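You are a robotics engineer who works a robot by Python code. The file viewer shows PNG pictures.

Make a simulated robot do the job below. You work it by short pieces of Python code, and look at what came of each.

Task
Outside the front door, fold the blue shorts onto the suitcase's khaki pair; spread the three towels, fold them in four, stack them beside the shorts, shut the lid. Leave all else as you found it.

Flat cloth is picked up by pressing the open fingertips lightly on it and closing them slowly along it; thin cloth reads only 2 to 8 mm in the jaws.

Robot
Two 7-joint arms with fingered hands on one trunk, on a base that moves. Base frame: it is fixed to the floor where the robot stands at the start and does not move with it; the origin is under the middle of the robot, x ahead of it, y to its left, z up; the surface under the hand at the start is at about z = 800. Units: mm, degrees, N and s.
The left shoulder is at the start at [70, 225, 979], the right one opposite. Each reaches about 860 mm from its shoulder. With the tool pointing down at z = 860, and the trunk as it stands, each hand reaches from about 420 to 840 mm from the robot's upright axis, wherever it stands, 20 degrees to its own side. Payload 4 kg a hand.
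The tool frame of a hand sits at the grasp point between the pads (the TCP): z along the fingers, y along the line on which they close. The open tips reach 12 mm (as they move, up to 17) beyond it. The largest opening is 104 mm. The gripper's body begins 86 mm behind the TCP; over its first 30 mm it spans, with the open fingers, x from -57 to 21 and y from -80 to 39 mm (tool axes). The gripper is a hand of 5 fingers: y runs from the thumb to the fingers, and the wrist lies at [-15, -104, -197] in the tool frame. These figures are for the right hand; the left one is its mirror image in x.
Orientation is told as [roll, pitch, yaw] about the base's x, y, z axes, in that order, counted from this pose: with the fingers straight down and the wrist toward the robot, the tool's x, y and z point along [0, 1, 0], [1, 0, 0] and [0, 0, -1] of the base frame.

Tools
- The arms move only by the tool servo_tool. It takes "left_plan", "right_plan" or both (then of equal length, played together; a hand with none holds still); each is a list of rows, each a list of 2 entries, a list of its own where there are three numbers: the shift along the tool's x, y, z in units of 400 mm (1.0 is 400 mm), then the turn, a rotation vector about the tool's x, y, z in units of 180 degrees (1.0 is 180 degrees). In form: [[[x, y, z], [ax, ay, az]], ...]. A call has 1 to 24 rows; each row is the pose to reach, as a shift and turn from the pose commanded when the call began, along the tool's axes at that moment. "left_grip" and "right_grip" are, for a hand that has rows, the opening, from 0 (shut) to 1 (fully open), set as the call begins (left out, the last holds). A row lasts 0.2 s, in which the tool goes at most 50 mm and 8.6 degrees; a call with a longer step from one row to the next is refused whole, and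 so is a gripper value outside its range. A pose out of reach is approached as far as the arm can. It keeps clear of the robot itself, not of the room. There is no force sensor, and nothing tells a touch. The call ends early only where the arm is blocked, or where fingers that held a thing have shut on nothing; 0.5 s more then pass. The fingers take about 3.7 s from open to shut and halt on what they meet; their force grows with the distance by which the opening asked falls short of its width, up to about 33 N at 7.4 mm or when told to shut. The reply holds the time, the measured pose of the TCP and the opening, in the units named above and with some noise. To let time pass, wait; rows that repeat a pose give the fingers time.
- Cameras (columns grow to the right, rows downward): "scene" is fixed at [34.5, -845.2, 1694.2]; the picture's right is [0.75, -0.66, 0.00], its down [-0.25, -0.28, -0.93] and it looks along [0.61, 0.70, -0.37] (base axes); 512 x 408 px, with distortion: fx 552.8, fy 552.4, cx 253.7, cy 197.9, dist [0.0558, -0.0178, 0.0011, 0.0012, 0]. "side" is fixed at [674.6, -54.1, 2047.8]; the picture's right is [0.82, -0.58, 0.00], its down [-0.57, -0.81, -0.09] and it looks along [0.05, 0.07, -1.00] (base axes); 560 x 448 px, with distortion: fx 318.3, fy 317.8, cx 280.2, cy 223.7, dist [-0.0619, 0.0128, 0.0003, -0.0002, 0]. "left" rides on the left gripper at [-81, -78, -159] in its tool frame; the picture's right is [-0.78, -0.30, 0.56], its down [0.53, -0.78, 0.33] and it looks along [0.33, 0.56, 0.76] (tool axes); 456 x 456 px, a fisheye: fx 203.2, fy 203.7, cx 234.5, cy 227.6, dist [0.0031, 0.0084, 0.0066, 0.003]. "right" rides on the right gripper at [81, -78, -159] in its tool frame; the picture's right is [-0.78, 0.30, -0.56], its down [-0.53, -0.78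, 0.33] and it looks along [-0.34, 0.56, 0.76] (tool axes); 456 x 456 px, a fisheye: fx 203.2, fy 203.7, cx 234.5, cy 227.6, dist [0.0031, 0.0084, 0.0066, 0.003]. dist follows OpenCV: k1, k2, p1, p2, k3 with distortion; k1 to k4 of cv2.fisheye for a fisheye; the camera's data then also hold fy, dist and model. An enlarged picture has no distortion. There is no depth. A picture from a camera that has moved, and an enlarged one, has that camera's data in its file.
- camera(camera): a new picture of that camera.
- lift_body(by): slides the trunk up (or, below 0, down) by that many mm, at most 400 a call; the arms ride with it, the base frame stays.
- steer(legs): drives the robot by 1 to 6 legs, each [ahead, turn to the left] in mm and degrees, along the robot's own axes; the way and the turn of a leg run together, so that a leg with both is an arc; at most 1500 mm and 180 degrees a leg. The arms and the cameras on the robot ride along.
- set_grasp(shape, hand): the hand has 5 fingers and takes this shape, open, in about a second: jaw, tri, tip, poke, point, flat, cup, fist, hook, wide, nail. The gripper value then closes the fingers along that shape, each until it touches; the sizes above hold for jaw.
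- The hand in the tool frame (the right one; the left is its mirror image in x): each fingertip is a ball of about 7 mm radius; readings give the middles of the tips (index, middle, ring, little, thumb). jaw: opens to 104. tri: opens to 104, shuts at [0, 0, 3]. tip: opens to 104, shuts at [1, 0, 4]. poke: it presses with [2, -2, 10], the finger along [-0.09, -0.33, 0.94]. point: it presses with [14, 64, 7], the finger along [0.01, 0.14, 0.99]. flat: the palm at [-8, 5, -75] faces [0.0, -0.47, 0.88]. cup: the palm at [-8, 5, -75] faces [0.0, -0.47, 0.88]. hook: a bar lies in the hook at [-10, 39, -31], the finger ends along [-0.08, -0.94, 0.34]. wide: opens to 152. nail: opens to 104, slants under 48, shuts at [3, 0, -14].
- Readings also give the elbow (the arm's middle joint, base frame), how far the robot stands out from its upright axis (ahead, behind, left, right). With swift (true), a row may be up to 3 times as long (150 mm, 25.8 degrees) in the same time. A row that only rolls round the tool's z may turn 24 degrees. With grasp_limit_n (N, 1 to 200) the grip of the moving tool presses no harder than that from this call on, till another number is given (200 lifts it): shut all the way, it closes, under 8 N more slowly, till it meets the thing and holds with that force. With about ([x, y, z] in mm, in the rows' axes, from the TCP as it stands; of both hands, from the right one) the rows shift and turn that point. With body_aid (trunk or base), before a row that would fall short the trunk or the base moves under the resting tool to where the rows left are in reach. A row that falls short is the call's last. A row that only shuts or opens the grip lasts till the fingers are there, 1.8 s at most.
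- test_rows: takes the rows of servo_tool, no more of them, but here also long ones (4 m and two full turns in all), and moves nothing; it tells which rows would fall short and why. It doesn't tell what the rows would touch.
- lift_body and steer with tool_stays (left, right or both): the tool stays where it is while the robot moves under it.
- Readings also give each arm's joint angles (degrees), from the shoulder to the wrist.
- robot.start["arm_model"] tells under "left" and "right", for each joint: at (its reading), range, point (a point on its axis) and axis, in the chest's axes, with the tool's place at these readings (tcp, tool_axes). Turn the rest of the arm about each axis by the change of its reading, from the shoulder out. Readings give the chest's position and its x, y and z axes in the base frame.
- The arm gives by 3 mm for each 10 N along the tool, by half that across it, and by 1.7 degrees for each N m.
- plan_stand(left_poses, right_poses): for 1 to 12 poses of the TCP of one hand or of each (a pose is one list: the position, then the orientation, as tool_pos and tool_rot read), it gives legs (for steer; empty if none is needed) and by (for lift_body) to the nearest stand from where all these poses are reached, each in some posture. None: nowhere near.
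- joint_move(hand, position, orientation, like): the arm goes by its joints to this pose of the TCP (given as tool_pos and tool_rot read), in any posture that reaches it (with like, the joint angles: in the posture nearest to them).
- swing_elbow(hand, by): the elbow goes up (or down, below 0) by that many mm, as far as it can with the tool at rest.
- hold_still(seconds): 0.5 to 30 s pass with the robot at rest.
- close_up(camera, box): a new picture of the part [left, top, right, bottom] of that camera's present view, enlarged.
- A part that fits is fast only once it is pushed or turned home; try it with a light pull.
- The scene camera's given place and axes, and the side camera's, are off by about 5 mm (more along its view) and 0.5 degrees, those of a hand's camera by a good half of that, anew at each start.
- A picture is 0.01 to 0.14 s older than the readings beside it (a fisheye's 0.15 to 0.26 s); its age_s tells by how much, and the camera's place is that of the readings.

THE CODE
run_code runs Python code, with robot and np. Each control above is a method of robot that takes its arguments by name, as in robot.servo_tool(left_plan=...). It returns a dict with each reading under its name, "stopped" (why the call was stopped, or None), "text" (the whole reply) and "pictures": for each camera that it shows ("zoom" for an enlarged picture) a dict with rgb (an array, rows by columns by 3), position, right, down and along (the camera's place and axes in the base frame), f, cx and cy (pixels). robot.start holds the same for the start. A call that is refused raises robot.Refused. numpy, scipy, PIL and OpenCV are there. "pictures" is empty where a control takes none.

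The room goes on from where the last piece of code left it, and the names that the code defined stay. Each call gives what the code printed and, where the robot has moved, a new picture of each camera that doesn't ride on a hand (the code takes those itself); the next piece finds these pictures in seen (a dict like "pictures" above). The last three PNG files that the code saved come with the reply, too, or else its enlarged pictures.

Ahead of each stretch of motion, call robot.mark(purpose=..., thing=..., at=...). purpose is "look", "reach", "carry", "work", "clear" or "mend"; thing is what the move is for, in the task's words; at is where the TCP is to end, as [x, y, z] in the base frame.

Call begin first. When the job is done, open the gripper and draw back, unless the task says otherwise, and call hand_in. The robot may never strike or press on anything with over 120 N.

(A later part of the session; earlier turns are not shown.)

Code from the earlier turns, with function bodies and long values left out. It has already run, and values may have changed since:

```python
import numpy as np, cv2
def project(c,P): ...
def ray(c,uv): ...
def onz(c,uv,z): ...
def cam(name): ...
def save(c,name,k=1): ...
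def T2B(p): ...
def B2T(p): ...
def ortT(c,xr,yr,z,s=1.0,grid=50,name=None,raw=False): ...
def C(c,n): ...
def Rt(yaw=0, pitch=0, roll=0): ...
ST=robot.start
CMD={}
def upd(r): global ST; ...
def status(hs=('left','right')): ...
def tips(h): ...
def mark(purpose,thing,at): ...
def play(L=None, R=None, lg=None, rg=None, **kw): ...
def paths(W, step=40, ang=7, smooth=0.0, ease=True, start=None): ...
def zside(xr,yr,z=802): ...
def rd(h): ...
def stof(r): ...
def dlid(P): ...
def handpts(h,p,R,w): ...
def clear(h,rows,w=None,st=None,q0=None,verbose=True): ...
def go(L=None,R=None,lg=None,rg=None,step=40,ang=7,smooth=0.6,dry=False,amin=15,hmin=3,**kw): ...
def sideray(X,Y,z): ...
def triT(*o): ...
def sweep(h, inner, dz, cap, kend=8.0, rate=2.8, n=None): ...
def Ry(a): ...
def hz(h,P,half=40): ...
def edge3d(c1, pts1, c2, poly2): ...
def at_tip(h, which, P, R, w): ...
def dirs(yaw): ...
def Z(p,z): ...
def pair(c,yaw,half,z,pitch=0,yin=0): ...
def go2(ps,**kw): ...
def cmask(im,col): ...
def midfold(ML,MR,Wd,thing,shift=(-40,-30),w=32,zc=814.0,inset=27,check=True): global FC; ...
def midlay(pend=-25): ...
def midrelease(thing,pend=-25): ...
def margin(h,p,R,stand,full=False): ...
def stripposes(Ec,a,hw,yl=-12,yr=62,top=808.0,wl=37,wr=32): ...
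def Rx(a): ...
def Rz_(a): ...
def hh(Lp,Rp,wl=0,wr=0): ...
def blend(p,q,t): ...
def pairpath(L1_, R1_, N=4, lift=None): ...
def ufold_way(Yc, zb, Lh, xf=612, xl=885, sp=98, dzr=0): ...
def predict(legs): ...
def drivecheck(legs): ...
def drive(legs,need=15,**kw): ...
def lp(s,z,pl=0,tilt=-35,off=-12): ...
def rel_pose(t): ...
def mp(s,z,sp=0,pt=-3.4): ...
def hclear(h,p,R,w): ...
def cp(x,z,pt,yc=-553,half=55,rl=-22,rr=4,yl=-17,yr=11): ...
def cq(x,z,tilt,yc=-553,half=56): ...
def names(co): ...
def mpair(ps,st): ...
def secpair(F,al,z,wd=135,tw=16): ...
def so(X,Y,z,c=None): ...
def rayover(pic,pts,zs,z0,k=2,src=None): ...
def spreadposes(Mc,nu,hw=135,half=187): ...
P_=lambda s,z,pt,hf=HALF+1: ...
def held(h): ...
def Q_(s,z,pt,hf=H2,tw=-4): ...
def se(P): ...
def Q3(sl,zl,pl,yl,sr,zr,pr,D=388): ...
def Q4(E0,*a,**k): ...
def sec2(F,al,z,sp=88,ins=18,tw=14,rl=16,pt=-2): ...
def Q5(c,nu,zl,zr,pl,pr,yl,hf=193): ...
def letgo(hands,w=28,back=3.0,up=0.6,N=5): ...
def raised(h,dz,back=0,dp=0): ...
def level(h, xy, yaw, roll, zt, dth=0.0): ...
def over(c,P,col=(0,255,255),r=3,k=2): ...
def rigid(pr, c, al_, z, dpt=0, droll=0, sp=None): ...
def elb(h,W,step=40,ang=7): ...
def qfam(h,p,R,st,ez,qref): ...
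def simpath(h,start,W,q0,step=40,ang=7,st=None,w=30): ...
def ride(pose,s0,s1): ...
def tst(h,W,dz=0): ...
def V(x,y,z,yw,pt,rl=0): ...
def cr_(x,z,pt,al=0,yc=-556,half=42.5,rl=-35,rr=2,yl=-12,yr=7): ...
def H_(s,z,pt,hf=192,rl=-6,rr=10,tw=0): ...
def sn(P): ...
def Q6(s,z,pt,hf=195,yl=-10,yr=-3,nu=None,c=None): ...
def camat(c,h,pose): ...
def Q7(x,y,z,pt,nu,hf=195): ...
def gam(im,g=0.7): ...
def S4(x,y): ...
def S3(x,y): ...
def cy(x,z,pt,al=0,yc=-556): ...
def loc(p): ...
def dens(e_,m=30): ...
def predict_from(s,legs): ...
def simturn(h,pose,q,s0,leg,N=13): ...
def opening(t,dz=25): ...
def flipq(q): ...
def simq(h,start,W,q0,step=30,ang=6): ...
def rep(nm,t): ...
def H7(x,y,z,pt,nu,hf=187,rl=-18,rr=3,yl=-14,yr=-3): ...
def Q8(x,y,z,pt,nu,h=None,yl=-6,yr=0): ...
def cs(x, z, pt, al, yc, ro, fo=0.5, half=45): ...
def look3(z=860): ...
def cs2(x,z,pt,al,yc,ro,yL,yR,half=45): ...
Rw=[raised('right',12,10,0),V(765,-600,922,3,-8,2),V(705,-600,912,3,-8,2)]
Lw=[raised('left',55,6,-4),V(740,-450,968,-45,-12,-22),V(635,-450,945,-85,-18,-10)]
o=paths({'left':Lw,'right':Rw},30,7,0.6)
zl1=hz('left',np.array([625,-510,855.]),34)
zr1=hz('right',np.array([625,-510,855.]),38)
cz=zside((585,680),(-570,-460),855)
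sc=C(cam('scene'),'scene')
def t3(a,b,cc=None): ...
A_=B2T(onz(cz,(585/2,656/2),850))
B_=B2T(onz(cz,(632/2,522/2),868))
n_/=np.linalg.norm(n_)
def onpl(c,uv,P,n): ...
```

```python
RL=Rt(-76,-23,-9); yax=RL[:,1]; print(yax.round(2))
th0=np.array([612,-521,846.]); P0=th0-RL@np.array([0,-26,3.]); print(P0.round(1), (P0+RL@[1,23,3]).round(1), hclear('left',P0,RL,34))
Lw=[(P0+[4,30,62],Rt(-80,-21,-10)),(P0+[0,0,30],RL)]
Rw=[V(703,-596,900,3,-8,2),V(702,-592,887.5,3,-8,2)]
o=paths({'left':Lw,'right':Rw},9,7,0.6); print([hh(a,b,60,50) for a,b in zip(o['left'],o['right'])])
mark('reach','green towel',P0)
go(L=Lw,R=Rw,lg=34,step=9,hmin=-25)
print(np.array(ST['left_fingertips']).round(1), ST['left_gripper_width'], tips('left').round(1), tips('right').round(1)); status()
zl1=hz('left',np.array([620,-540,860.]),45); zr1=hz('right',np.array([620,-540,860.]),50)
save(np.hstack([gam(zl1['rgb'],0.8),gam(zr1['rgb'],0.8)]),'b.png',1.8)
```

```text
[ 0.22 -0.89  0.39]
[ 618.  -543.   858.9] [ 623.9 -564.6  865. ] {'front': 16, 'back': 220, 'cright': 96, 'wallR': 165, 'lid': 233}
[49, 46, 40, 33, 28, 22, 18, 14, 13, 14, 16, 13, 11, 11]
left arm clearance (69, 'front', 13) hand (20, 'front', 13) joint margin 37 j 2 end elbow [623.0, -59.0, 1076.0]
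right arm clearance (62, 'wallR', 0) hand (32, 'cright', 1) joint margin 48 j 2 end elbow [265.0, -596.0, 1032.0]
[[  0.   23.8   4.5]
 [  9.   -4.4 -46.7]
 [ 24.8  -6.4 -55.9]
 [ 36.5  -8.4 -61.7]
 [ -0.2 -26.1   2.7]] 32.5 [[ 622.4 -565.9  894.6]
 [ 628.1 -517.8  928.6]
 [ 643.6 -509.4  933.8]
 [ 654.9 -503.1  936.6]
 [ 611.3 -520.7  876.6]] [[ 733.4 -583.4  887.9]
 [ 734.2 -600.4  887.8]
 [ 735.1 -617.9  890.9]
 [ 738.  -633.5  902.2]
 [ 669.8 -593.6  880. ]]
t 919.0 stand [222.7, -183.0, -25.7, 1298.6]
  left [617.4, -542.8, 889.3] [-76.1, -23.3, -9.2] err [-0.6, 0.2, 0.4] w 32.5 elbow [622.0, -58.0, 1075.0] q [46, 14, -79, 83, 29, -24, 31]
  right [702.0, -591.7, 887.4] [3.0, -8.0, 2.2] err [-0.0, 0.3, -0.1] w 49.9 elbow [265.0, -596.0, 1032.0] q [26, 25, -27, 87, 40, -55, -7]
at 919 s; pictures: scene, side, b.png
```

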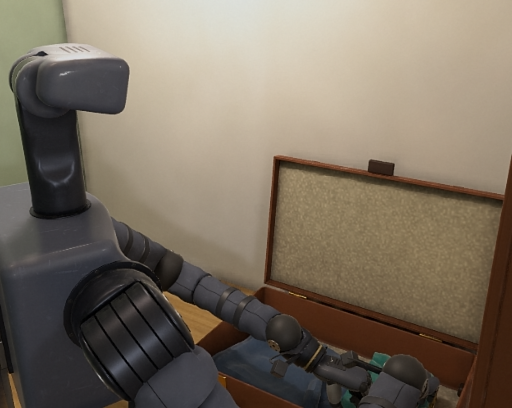

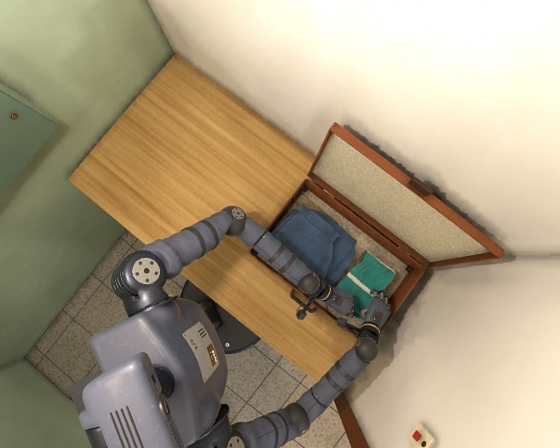

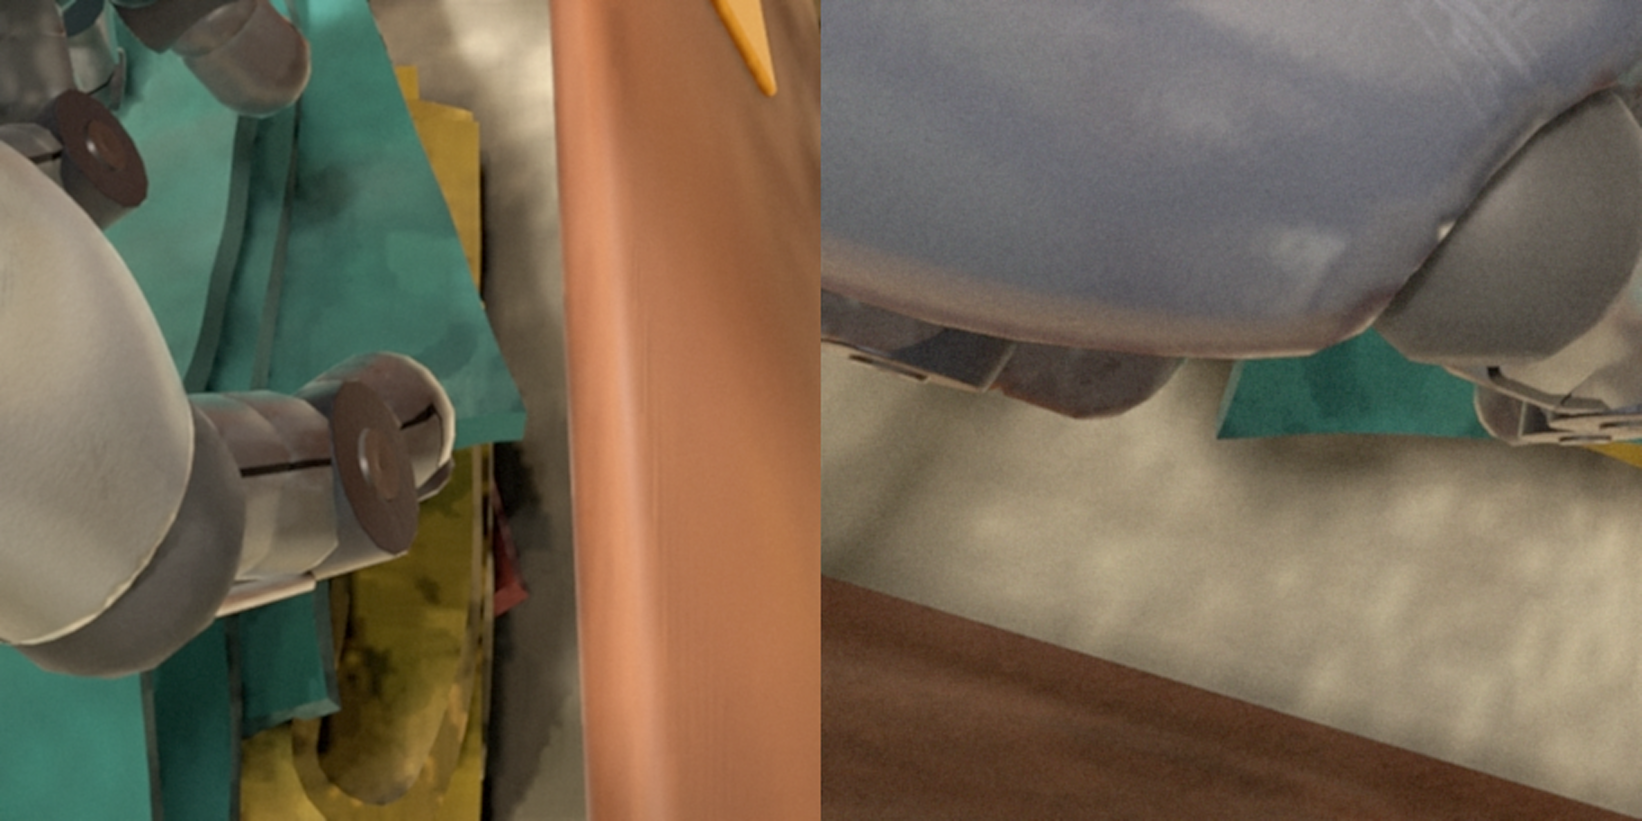

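```python
P1=np.array([616.5,-540,846.5])-RL@np.array([0,-8.5,3.]); print(P1.round(1))
p,_=CMD['left']
play(L=[(p+(P0-p)*f,RL) for f in (0.3,0.62,0.87,1.0)])
play(L=[(P0+(P1-P0)*f,RL) for f in (0.1,0.3,0.5,0.7,0.85,1,1,1)],lg=0,grasp_limit_n=12)
print(np.array(ST['left_fingertips']).round(1), ST['left_gripper_width'], tips('left').round(1)); status()
zl1=hz('left',np.array([620,-540,855.]),36); zr1=hz('right',np.array([620,-540,855.]),50)
save(np.hstack([gam(zl1['rgb'],0.7),gam(zr1['rgb'],0.7)]),'b.png',1.8)
```

```text
[ 618.6 -546.4  852.5]
[[ -3.5   4.1   3.6]
 [  8.6  -3.1 -58.9]
 [ 24.4  -3.4 -65.8]
 [ 36.9  -6.4 -71.1]
 [  2.4  -4.1   3.3]] 0.0 [[ 615.8 -552.2  851.2]
 [ 629.8 -517.6  903.2]
 [ 645.6 -511.7  907. ]
 [ 657.4 -504.6  908.8]
 [ 619.8 -543.8  847.3]]
t 923.7 stand [222.8, -183.1, -25.7, 1298.6]
  left [618.5, -546.5, 852.3] [-76.1, -23.3, -9.2] err [-0.0, -0.1, -0.2] w 0.0 elbow [611.0, -68.0, 1066.0] q [44, 12, -81, 76, 29, -18, 29]
  right [701.9, -591.9, 887.4] [3.0, -8.0, 2.2] err [-0.1, 0.1, -0.1] w 49.9 elbow [265.0, -596.0, 1032.0] q [26, 25, -27, 87, 40, -55, -7]
at 924 s; pictures: scene, side, b.png
```

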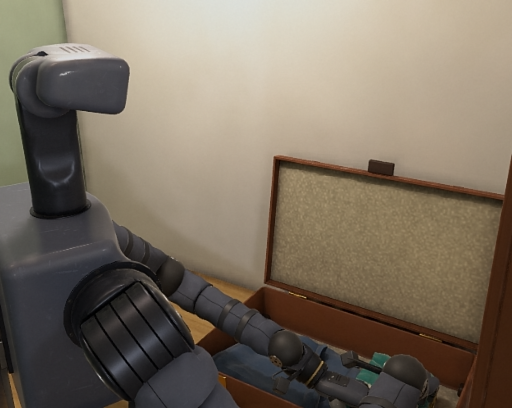

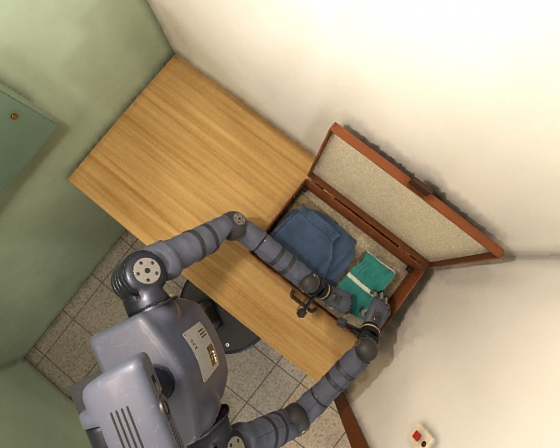

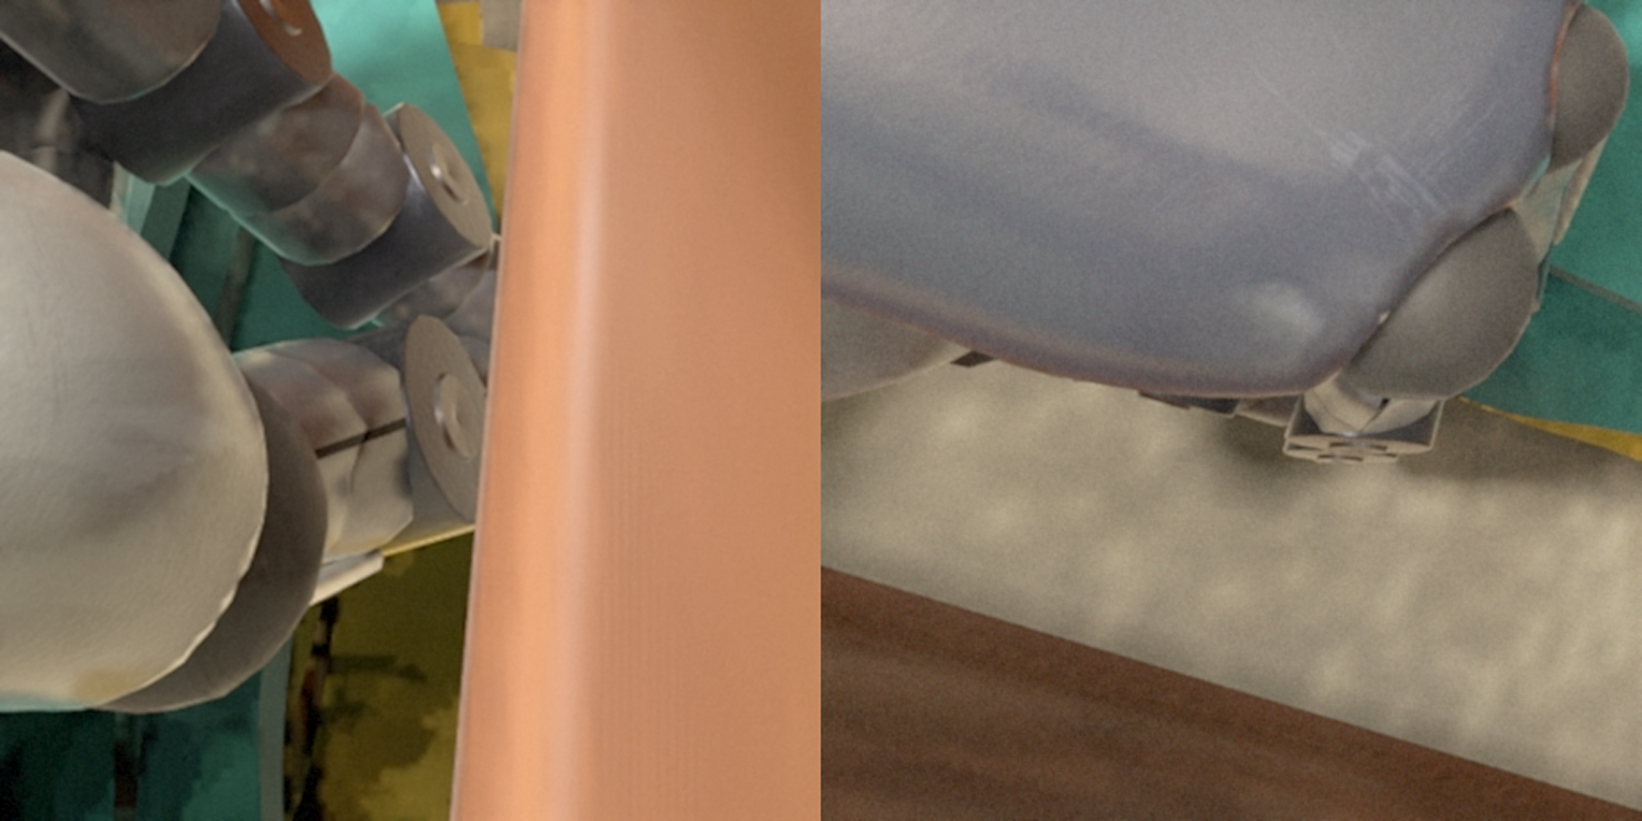

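```python
mark('work','green towel',P1+[4,40,14])
play(L=[(P1+d_,RL) for d_ in ([0,1,5],[0,4,10],[1,8,13],[1,12,14])])
print(np.array(ST['left_fingertips']).round(1)[[0,4]], tips('left').round(1)[[0,4]])
zl1=hz('left',np.array([622,-535,860.]),36); zr1=hz('right',np.array([620,-560,855.]),70)
save(np.hstack([gam(zl1['rgb'],0.7),gam(zr1['rgb'],0.7)]),'b.png',1.8)
cz=zside((585,720),(-660,-470),860); save(cz,'a.png',1.6)
```

```text
[[-3.5  4.1  3.6]
 [ 2.4 -4.1  3.3]] [[ 616.6 -540.   866. ]
 [ 620.6 -531.5  862.1]]
at 926 s; pictures: scene, side, b.png, a.png
```

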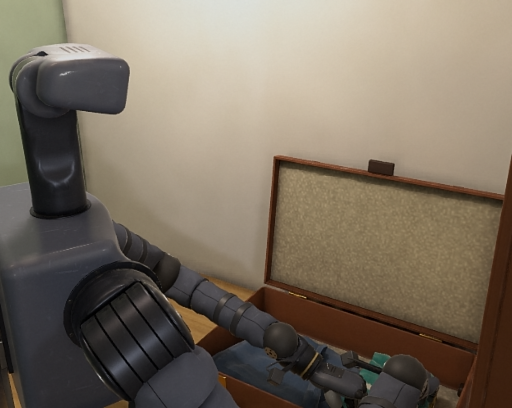

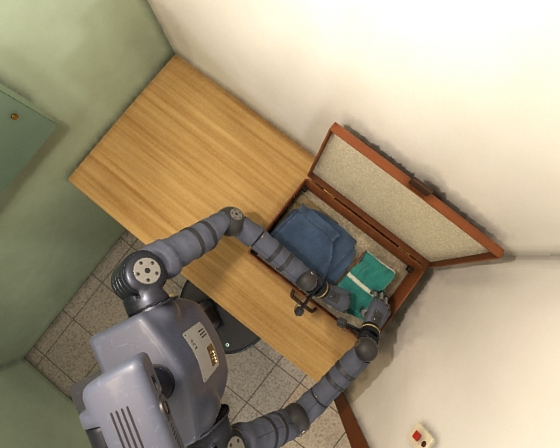

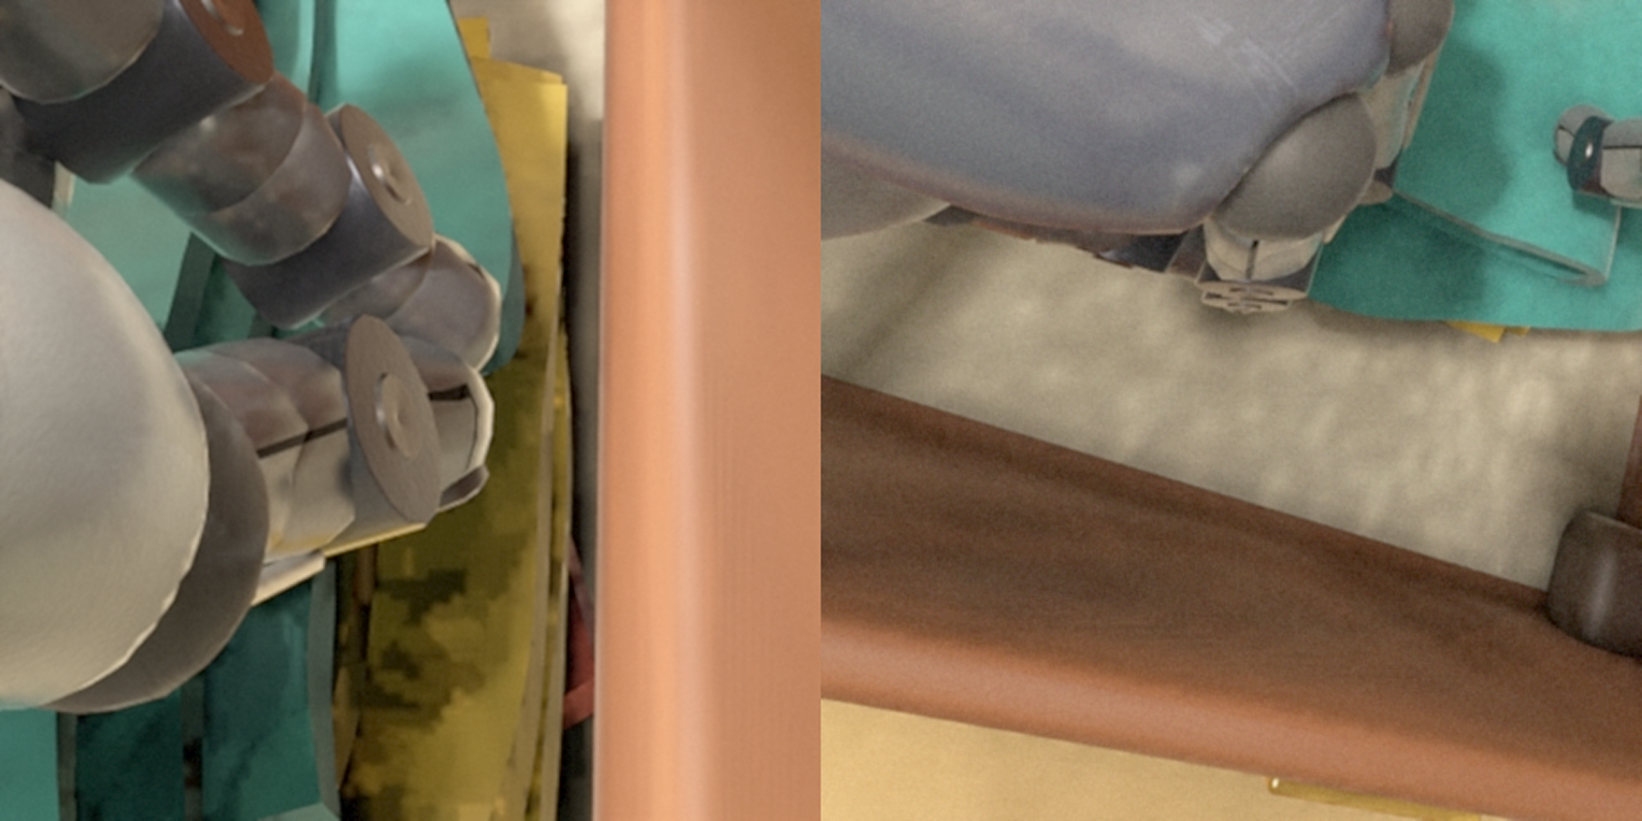

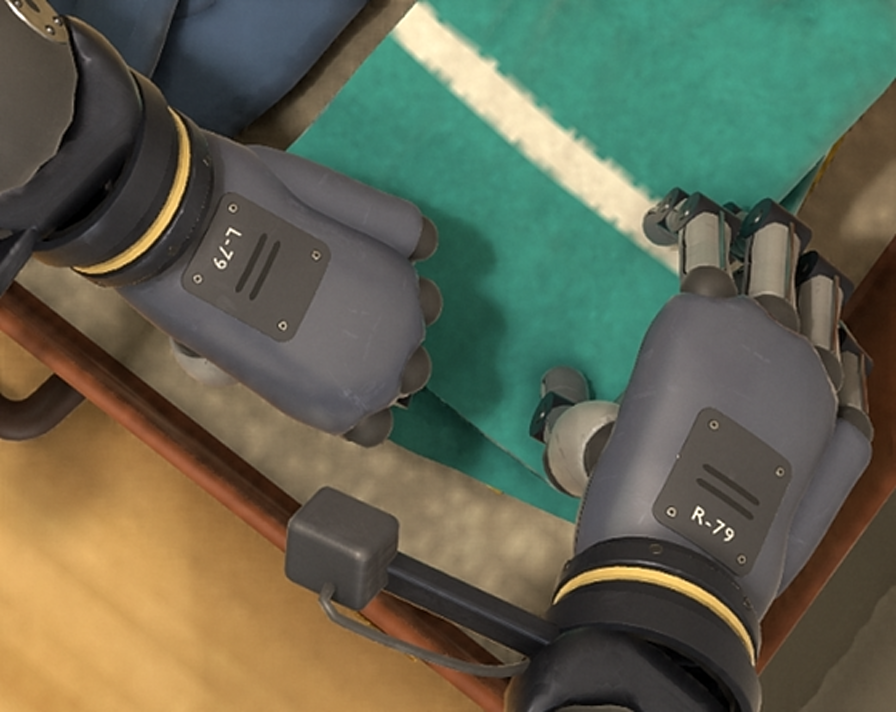

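```python
mark('mend','green towel',P1+[-2,50,45])
go(L=[(P1+[0,28,32],RL),(P1+[-2,55,42],RL)],lg=30,step=8,hmin=-25)
zl1=hz('left',np.array([622,-540,855.]),30); zr1=hz('right',np.array([620,-550,855.]),45)
save(np.hstack([gam(zl1['rgb'],0.7),gam(zr1['rgb'],0.7)]),'b.png',2)
cz=zside((585,680),(-620,-490),855); save(cz,'a.png',2)
```

```text
left arm clearance (52, 'front', 0) hand (22, 'front', 0) joint margin 38 j 2 end elbow [624.0, -6.0, 1072.0]
at 928 s; pictures: scene, side, b.png, a.png
```

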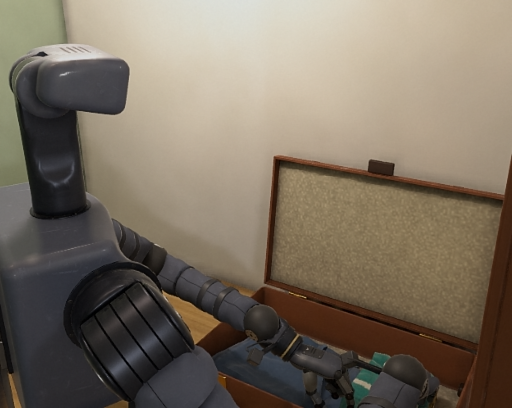

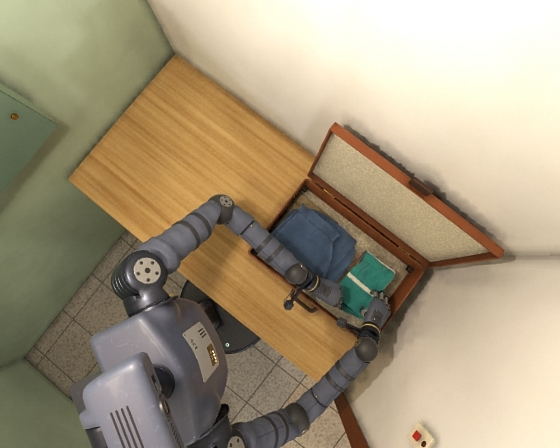

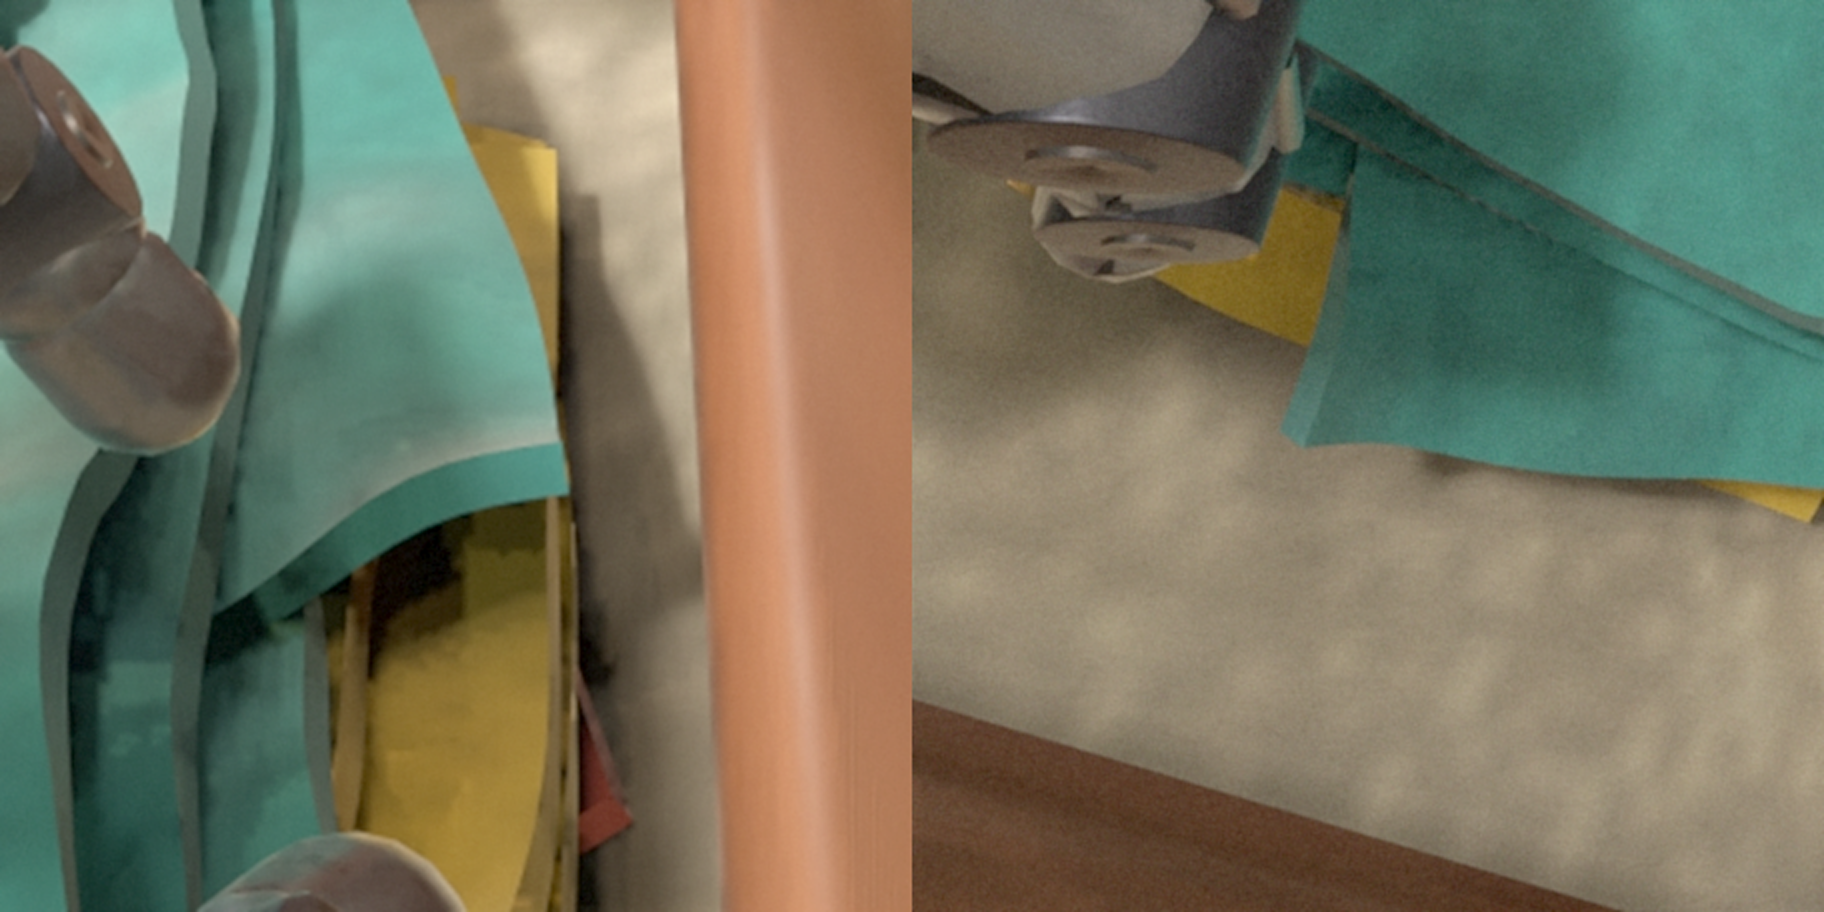

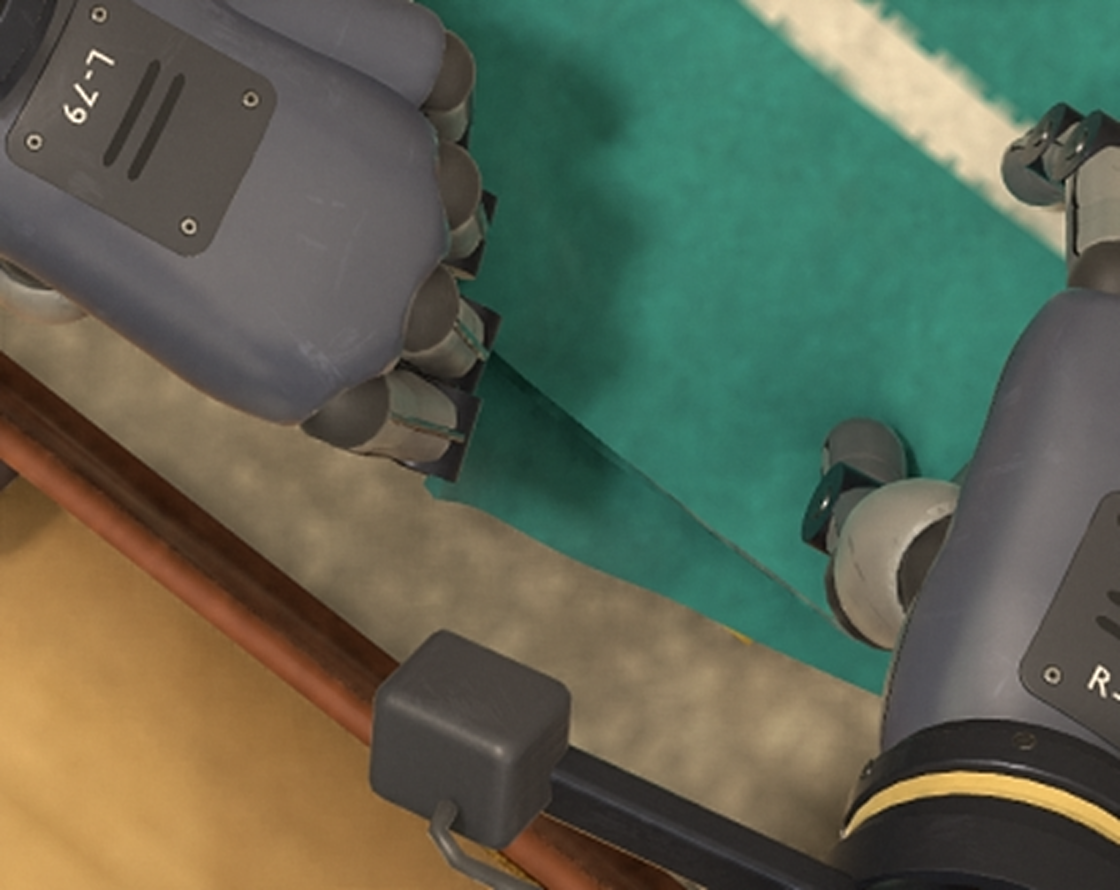

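```python
print('tip top',t3((558,442),(1305,448),(435,498)))
print('tip bot',t3((568,492),(1282,430),(424,484)))
print('root',t3((215,615),(1357,143)))
A_=t3((558,442),(1305,448),(435,498))[0]; B_=t3((215,615),(1357,143))[0]
n_=np.cross(B_-A_,[0,0,1]); n_/=np.linalg.norm(n_)
for uv in [(558,442),(480,452),(400,483),(330,530),(270,580),(568,492),(480,508),(400,542),(330,590)]:
    print(uv,onpl(zl1,(uv[0]/2,uv[1]/2),A_,n_).round(1))
for uv in [(520,535),(620,585),(740,632),(880,693)]: print('end edge',[B2T(onz(cz,(uv[0]/2,uv[1]/2),z_)).round().tolist() for z_ in (850,858)])
for uv in [(500,357),(600,440),(700,520)]: print('top end',B2T(onz(cz,(uv[0]/2,uv[1]/2),872)).round())
print(tips('left').round(1))
print(B2T(zl1['position']).round(), B2T(zr1['position']).round())
```

```text
tip top (array([ 609.6, -539.4,  855.7]), array([3.3, 3. , 2.1]))
tip bot (array([ 610.3, -536.7,  852.6]), array([3.2, 2.9, 2.3]))
root (array([ 636.6, -523.8,  862.5]), array([3., 3.]))
(558, 442) [ 612.4 -537.8  855.1]
(480, 452) [ 617.3 -534.9  859.5]
(400, 483) [ 623.2 -531.6  862.1]
(330, 530) [ 629.1 -528.1  862.7]
(270, 580) [ 634.6 -525.   862.4]
(568, 492) [ 613.9 -536.9  850.1]
(480, 508) [ 619.7 -533.5  854.7]
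(400, 542) [ 625.8 -530.1  857.1]
(330, 590) [ 631.8 -526.6  857.7]
end edge [[615.0, -560.0, 850.0], [615.0, -558.0, 858.0]]
end edge [[619.0, -581.0, 850.0], [619.0, -579.0, 858.0]]
end edge [[627.0, -605.0, 850.0], [627.0, -603.0, 858.0]]
end edge [[634.0, -634.0, 850.0], [634.0, -631.0, 858.0]]
top end [ 639. -531.  872.]
top end [ 639. -556.  872.]
top end [ 639. -580.  872.]
[[ 620.4 -513.5  899.8]
 [ 626.8 -467.4  935.1]
 [ 642.2 -457.6  938.1]
 [ 654.3 -451.9  942.7]
 [ 611.4 -471.7  882.7]]
[ 530. -370. 1020.] [ 597. -522. 1037.]
at 928 s; pictures: none, as the robot has not moved
```

```python
RL=Rt(-78,-28,-9)
tho=np.array([-0.2,-27,2.7])
def TP(th,off=tho): return (np.array(th,float)-RL@off,RL)
W=[TP((615,-500,868)),TP((618,-516,851.5)),TP((621.5,-533,850.5)),TP((622.5,-542,852)),TP((622.5,-546,856.5))]
print([w[0].round().tolist() for w in W],[hclear('left',*w,36)['front'] for w in W],[hh(w,CMD['right'],36,50) for w in W])
mark('work','green towel',W[-1][0])
go(L=W,lg=36,step=[9,7,5,4,3],hmin=-25,smooth=0.3)
print(tips('left').round(1)[[0,4]]); status(('left',))
zl1=hz('left',np.array([622,-545,860.]),34); zr1=hz('right',np.array([620,-550,855.]),60)
save(np.hstack([gam(zl1['rgb'],0.7),gam(zr1['rgb'],0.7)]),'b.png',2)
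```

```text
[[620.0, -522.0, 883.0], [623.0, -538.0, 867.0], [627.0, -555.0, 866.0], [628.0, -564.0, 867.0], [628.0, -568.0, 872.0]] [27, 23, 26, 27, 29] [33, 27, 11, 3, 0]
left arm clearance (40, 'front', 7) hand (23, 'front', 0) joint margin 33 j 2 end elbow [620.0, -82.0, 1079.0]
[[ 631.6 -591.5  880.2]
 [ 621.4 -547.   856.6]]
t 931.2 stand [222.8, -183.2, -25.7, 1298.1]
  left [627.3, -568.2, 871.6] [-77.8, -27.8, -9.2] err [-0.5, -0.2, 0.1] w 36.6 elbow [619.0, -82.0, 1078.0] q [48, 10, -83, 72, 30, -12, 30]
at 931 s; pictures: scene, side, b.png
```

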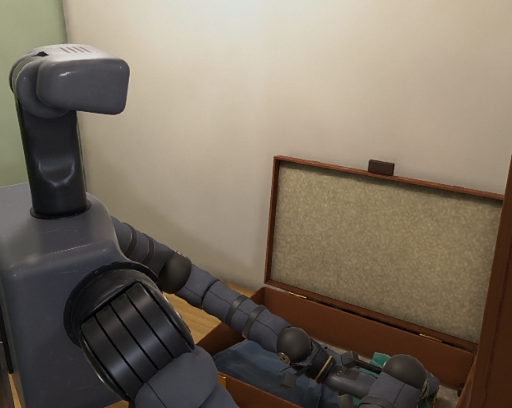

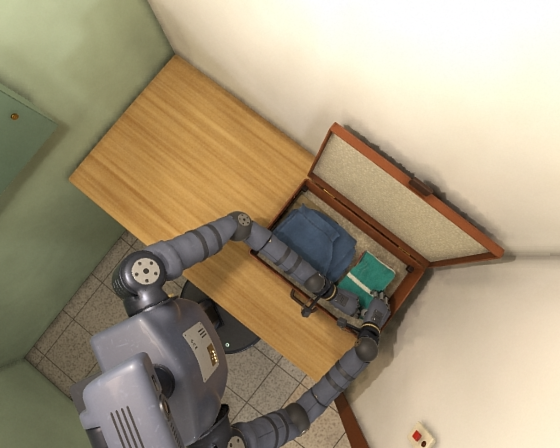

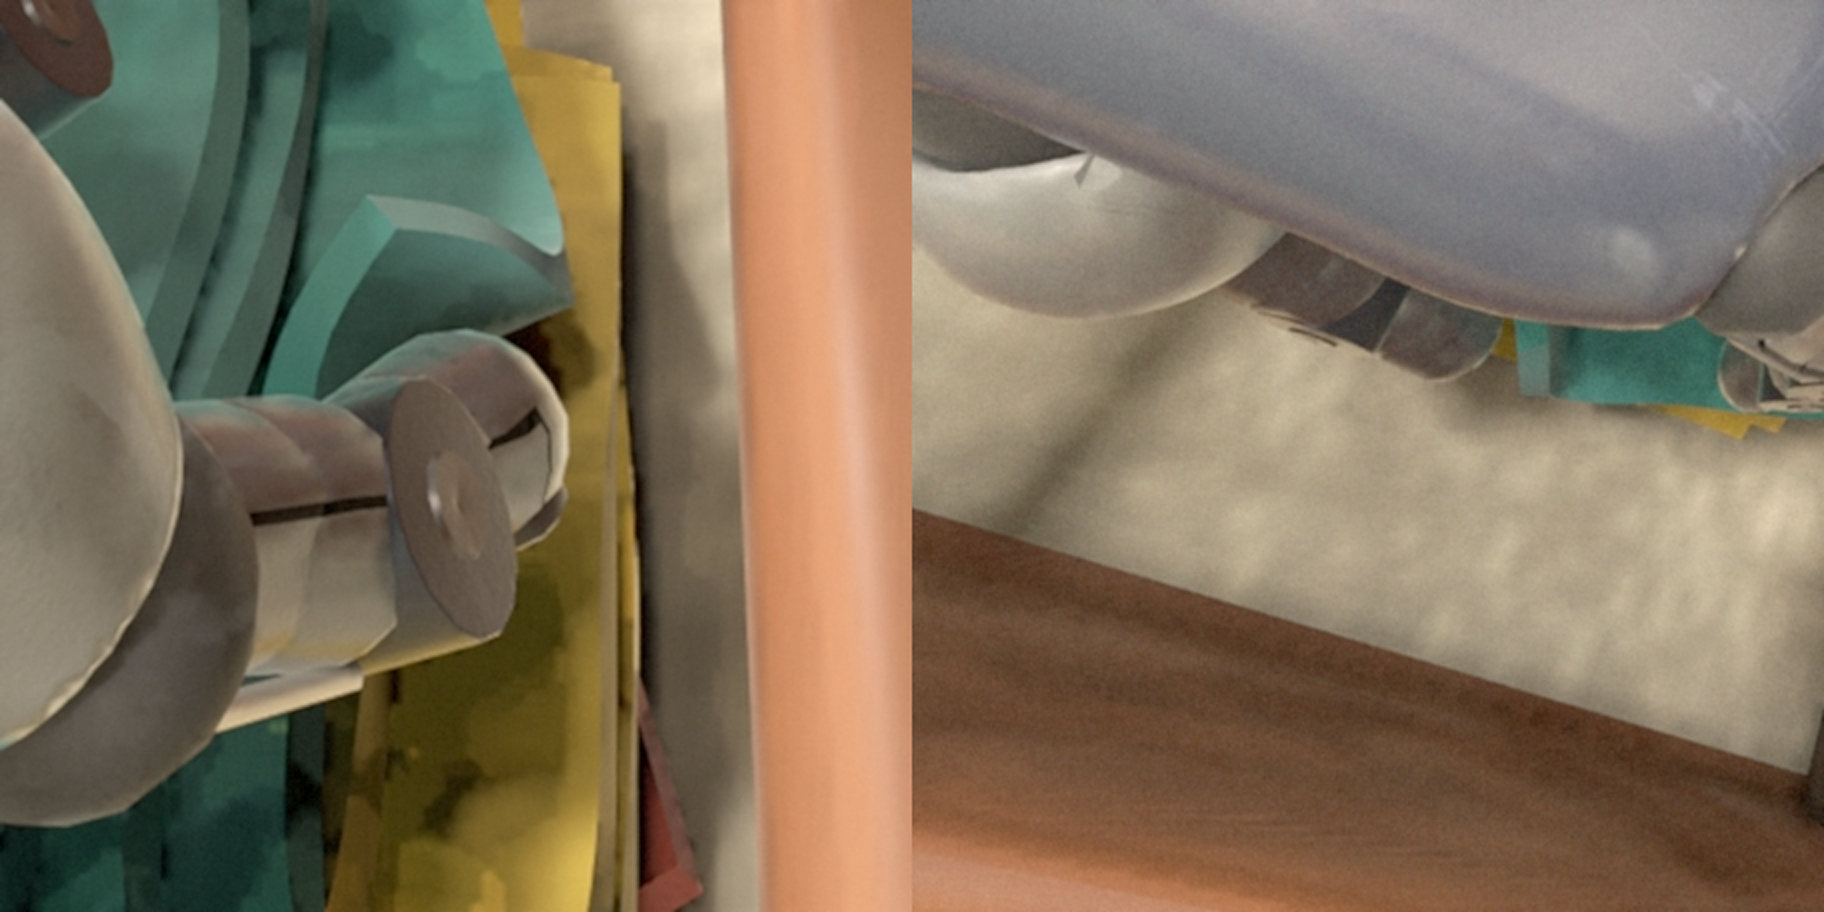

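```python
print('base',t3((565,280),(1535,395)),'tip',t3((383,212),(1545,345)))
p,_=CMD['left']; P1=np.array([624.5,-556,864.])-RL@[0,0,3.3]; print(p.round(1),P1.round(1))
play(L=[(p+(P1-p)*f,RL) for f in (0.12,0.3,0.48,0.66,0.84,1,1,1)],lg=0,grasp_limit_n=12)
print(np.array(ST['left_fingertips']).round(1)[[0,4]], ST['left_gripper_width'], tips('left').round(1)[[0,4]])
zl1=hz('left',np.array([622,-550,862.]),34); zr1=hz('right',np.array([620,-550,855.]),60)
save(np.hstack([gam(zl1['rgb'],0.7),gam(zr1['rgb'],0.7)]),'b.png',2)
```

```text
base (array([ 614.3, -560.1,  856.3]), array([1.5, 1.5])) tip (array([ 619. , -553.9,  874.7]), array([1.7, 1.7]))
[ 627.8 -568.   871.5] [ 624.7 -554.4  866.9]
[[-1.8  5.7  4.6]
 [ 0.1 -9.8  4. ]] 0.0 [[ 624.  -561.7  866. ]
 [ 623.  -547.8  859. ]]
at 933 s; pictures: scene, side, b.png
```

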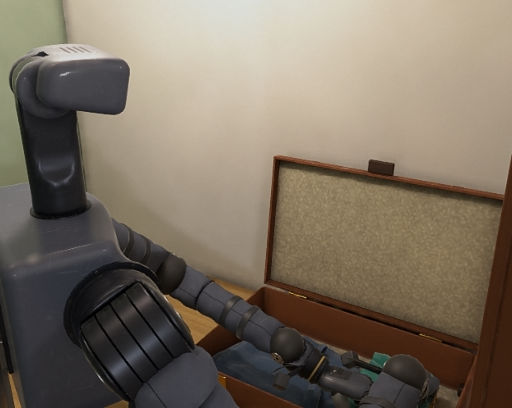

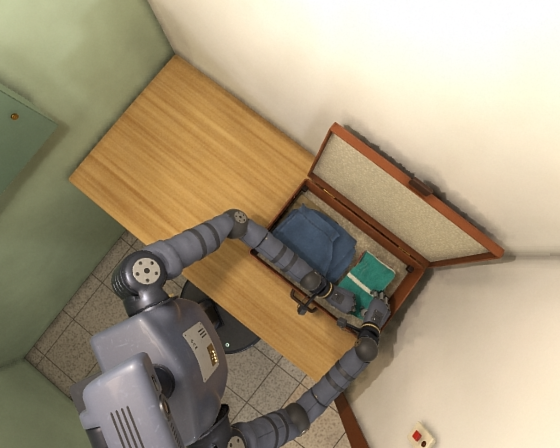

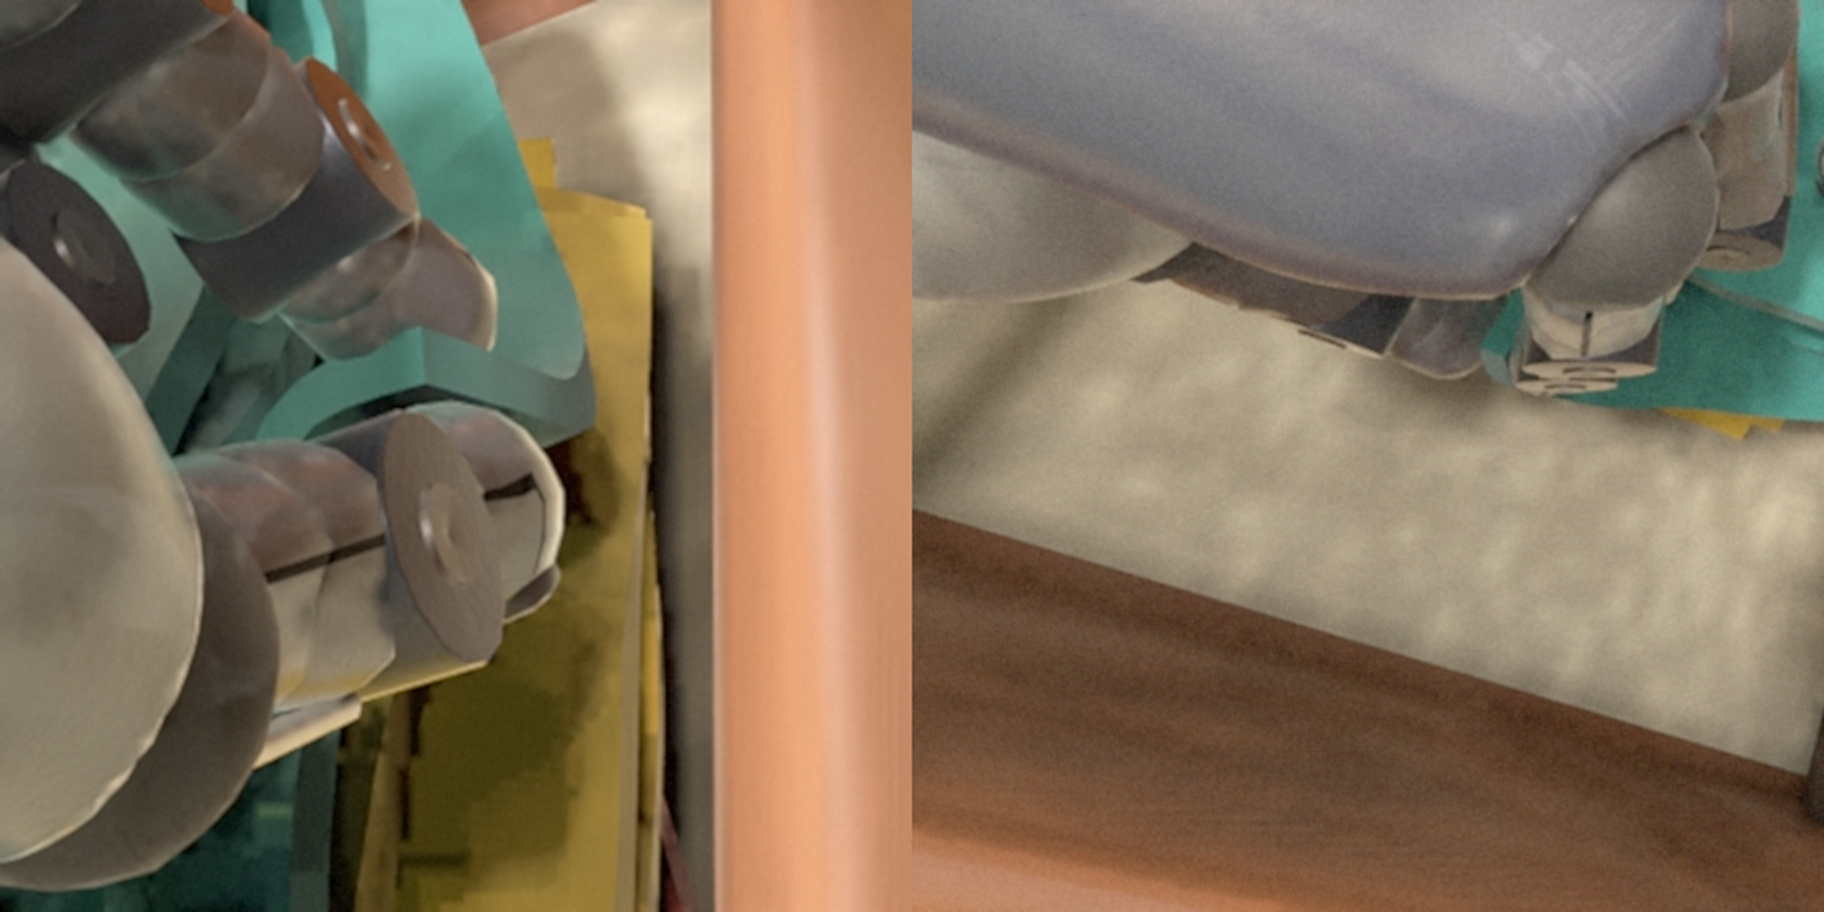

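```python
P2=P1+[2,46,3]
mark('work','green towel',P2)
go(L=[(P1+[0.5,12,2.5],RL),(P2,RL)],step=5,hmin=-25)
print(np.array(ST['left_fingertips']).round(1)[[0,4]], tips('left').round(1)[[0,4]])
zl1=hz('left',np.array([626,-510,862.]),44); zr1=hz('right',np.array([630,-560,860.]),75)
save(np.hstack([gam(zl1['rgb'],0.7),gam(zr1['rgb'],0.7)]),'b.png',2)
c=zside((560,900),(-700,-420),870); ortT(c,(560,900),(-700,-420),870,s=2.4,grid=50,name='a.png');
```

```text
left arm clearance (41, 'front', 0) hand (27, 'front', 0) joint margin 36 j 2 end elbow [622.0, -20.0, 1070.0]
[[-2.5  3.8  3.5]
 [-1.9 -9.2  3.5]] [[ 624.7 -513.5  869.2]
 [ 622.8 -502.2  863. ]]
at 936 s; pictures: scene, side, b.png, a.png
```

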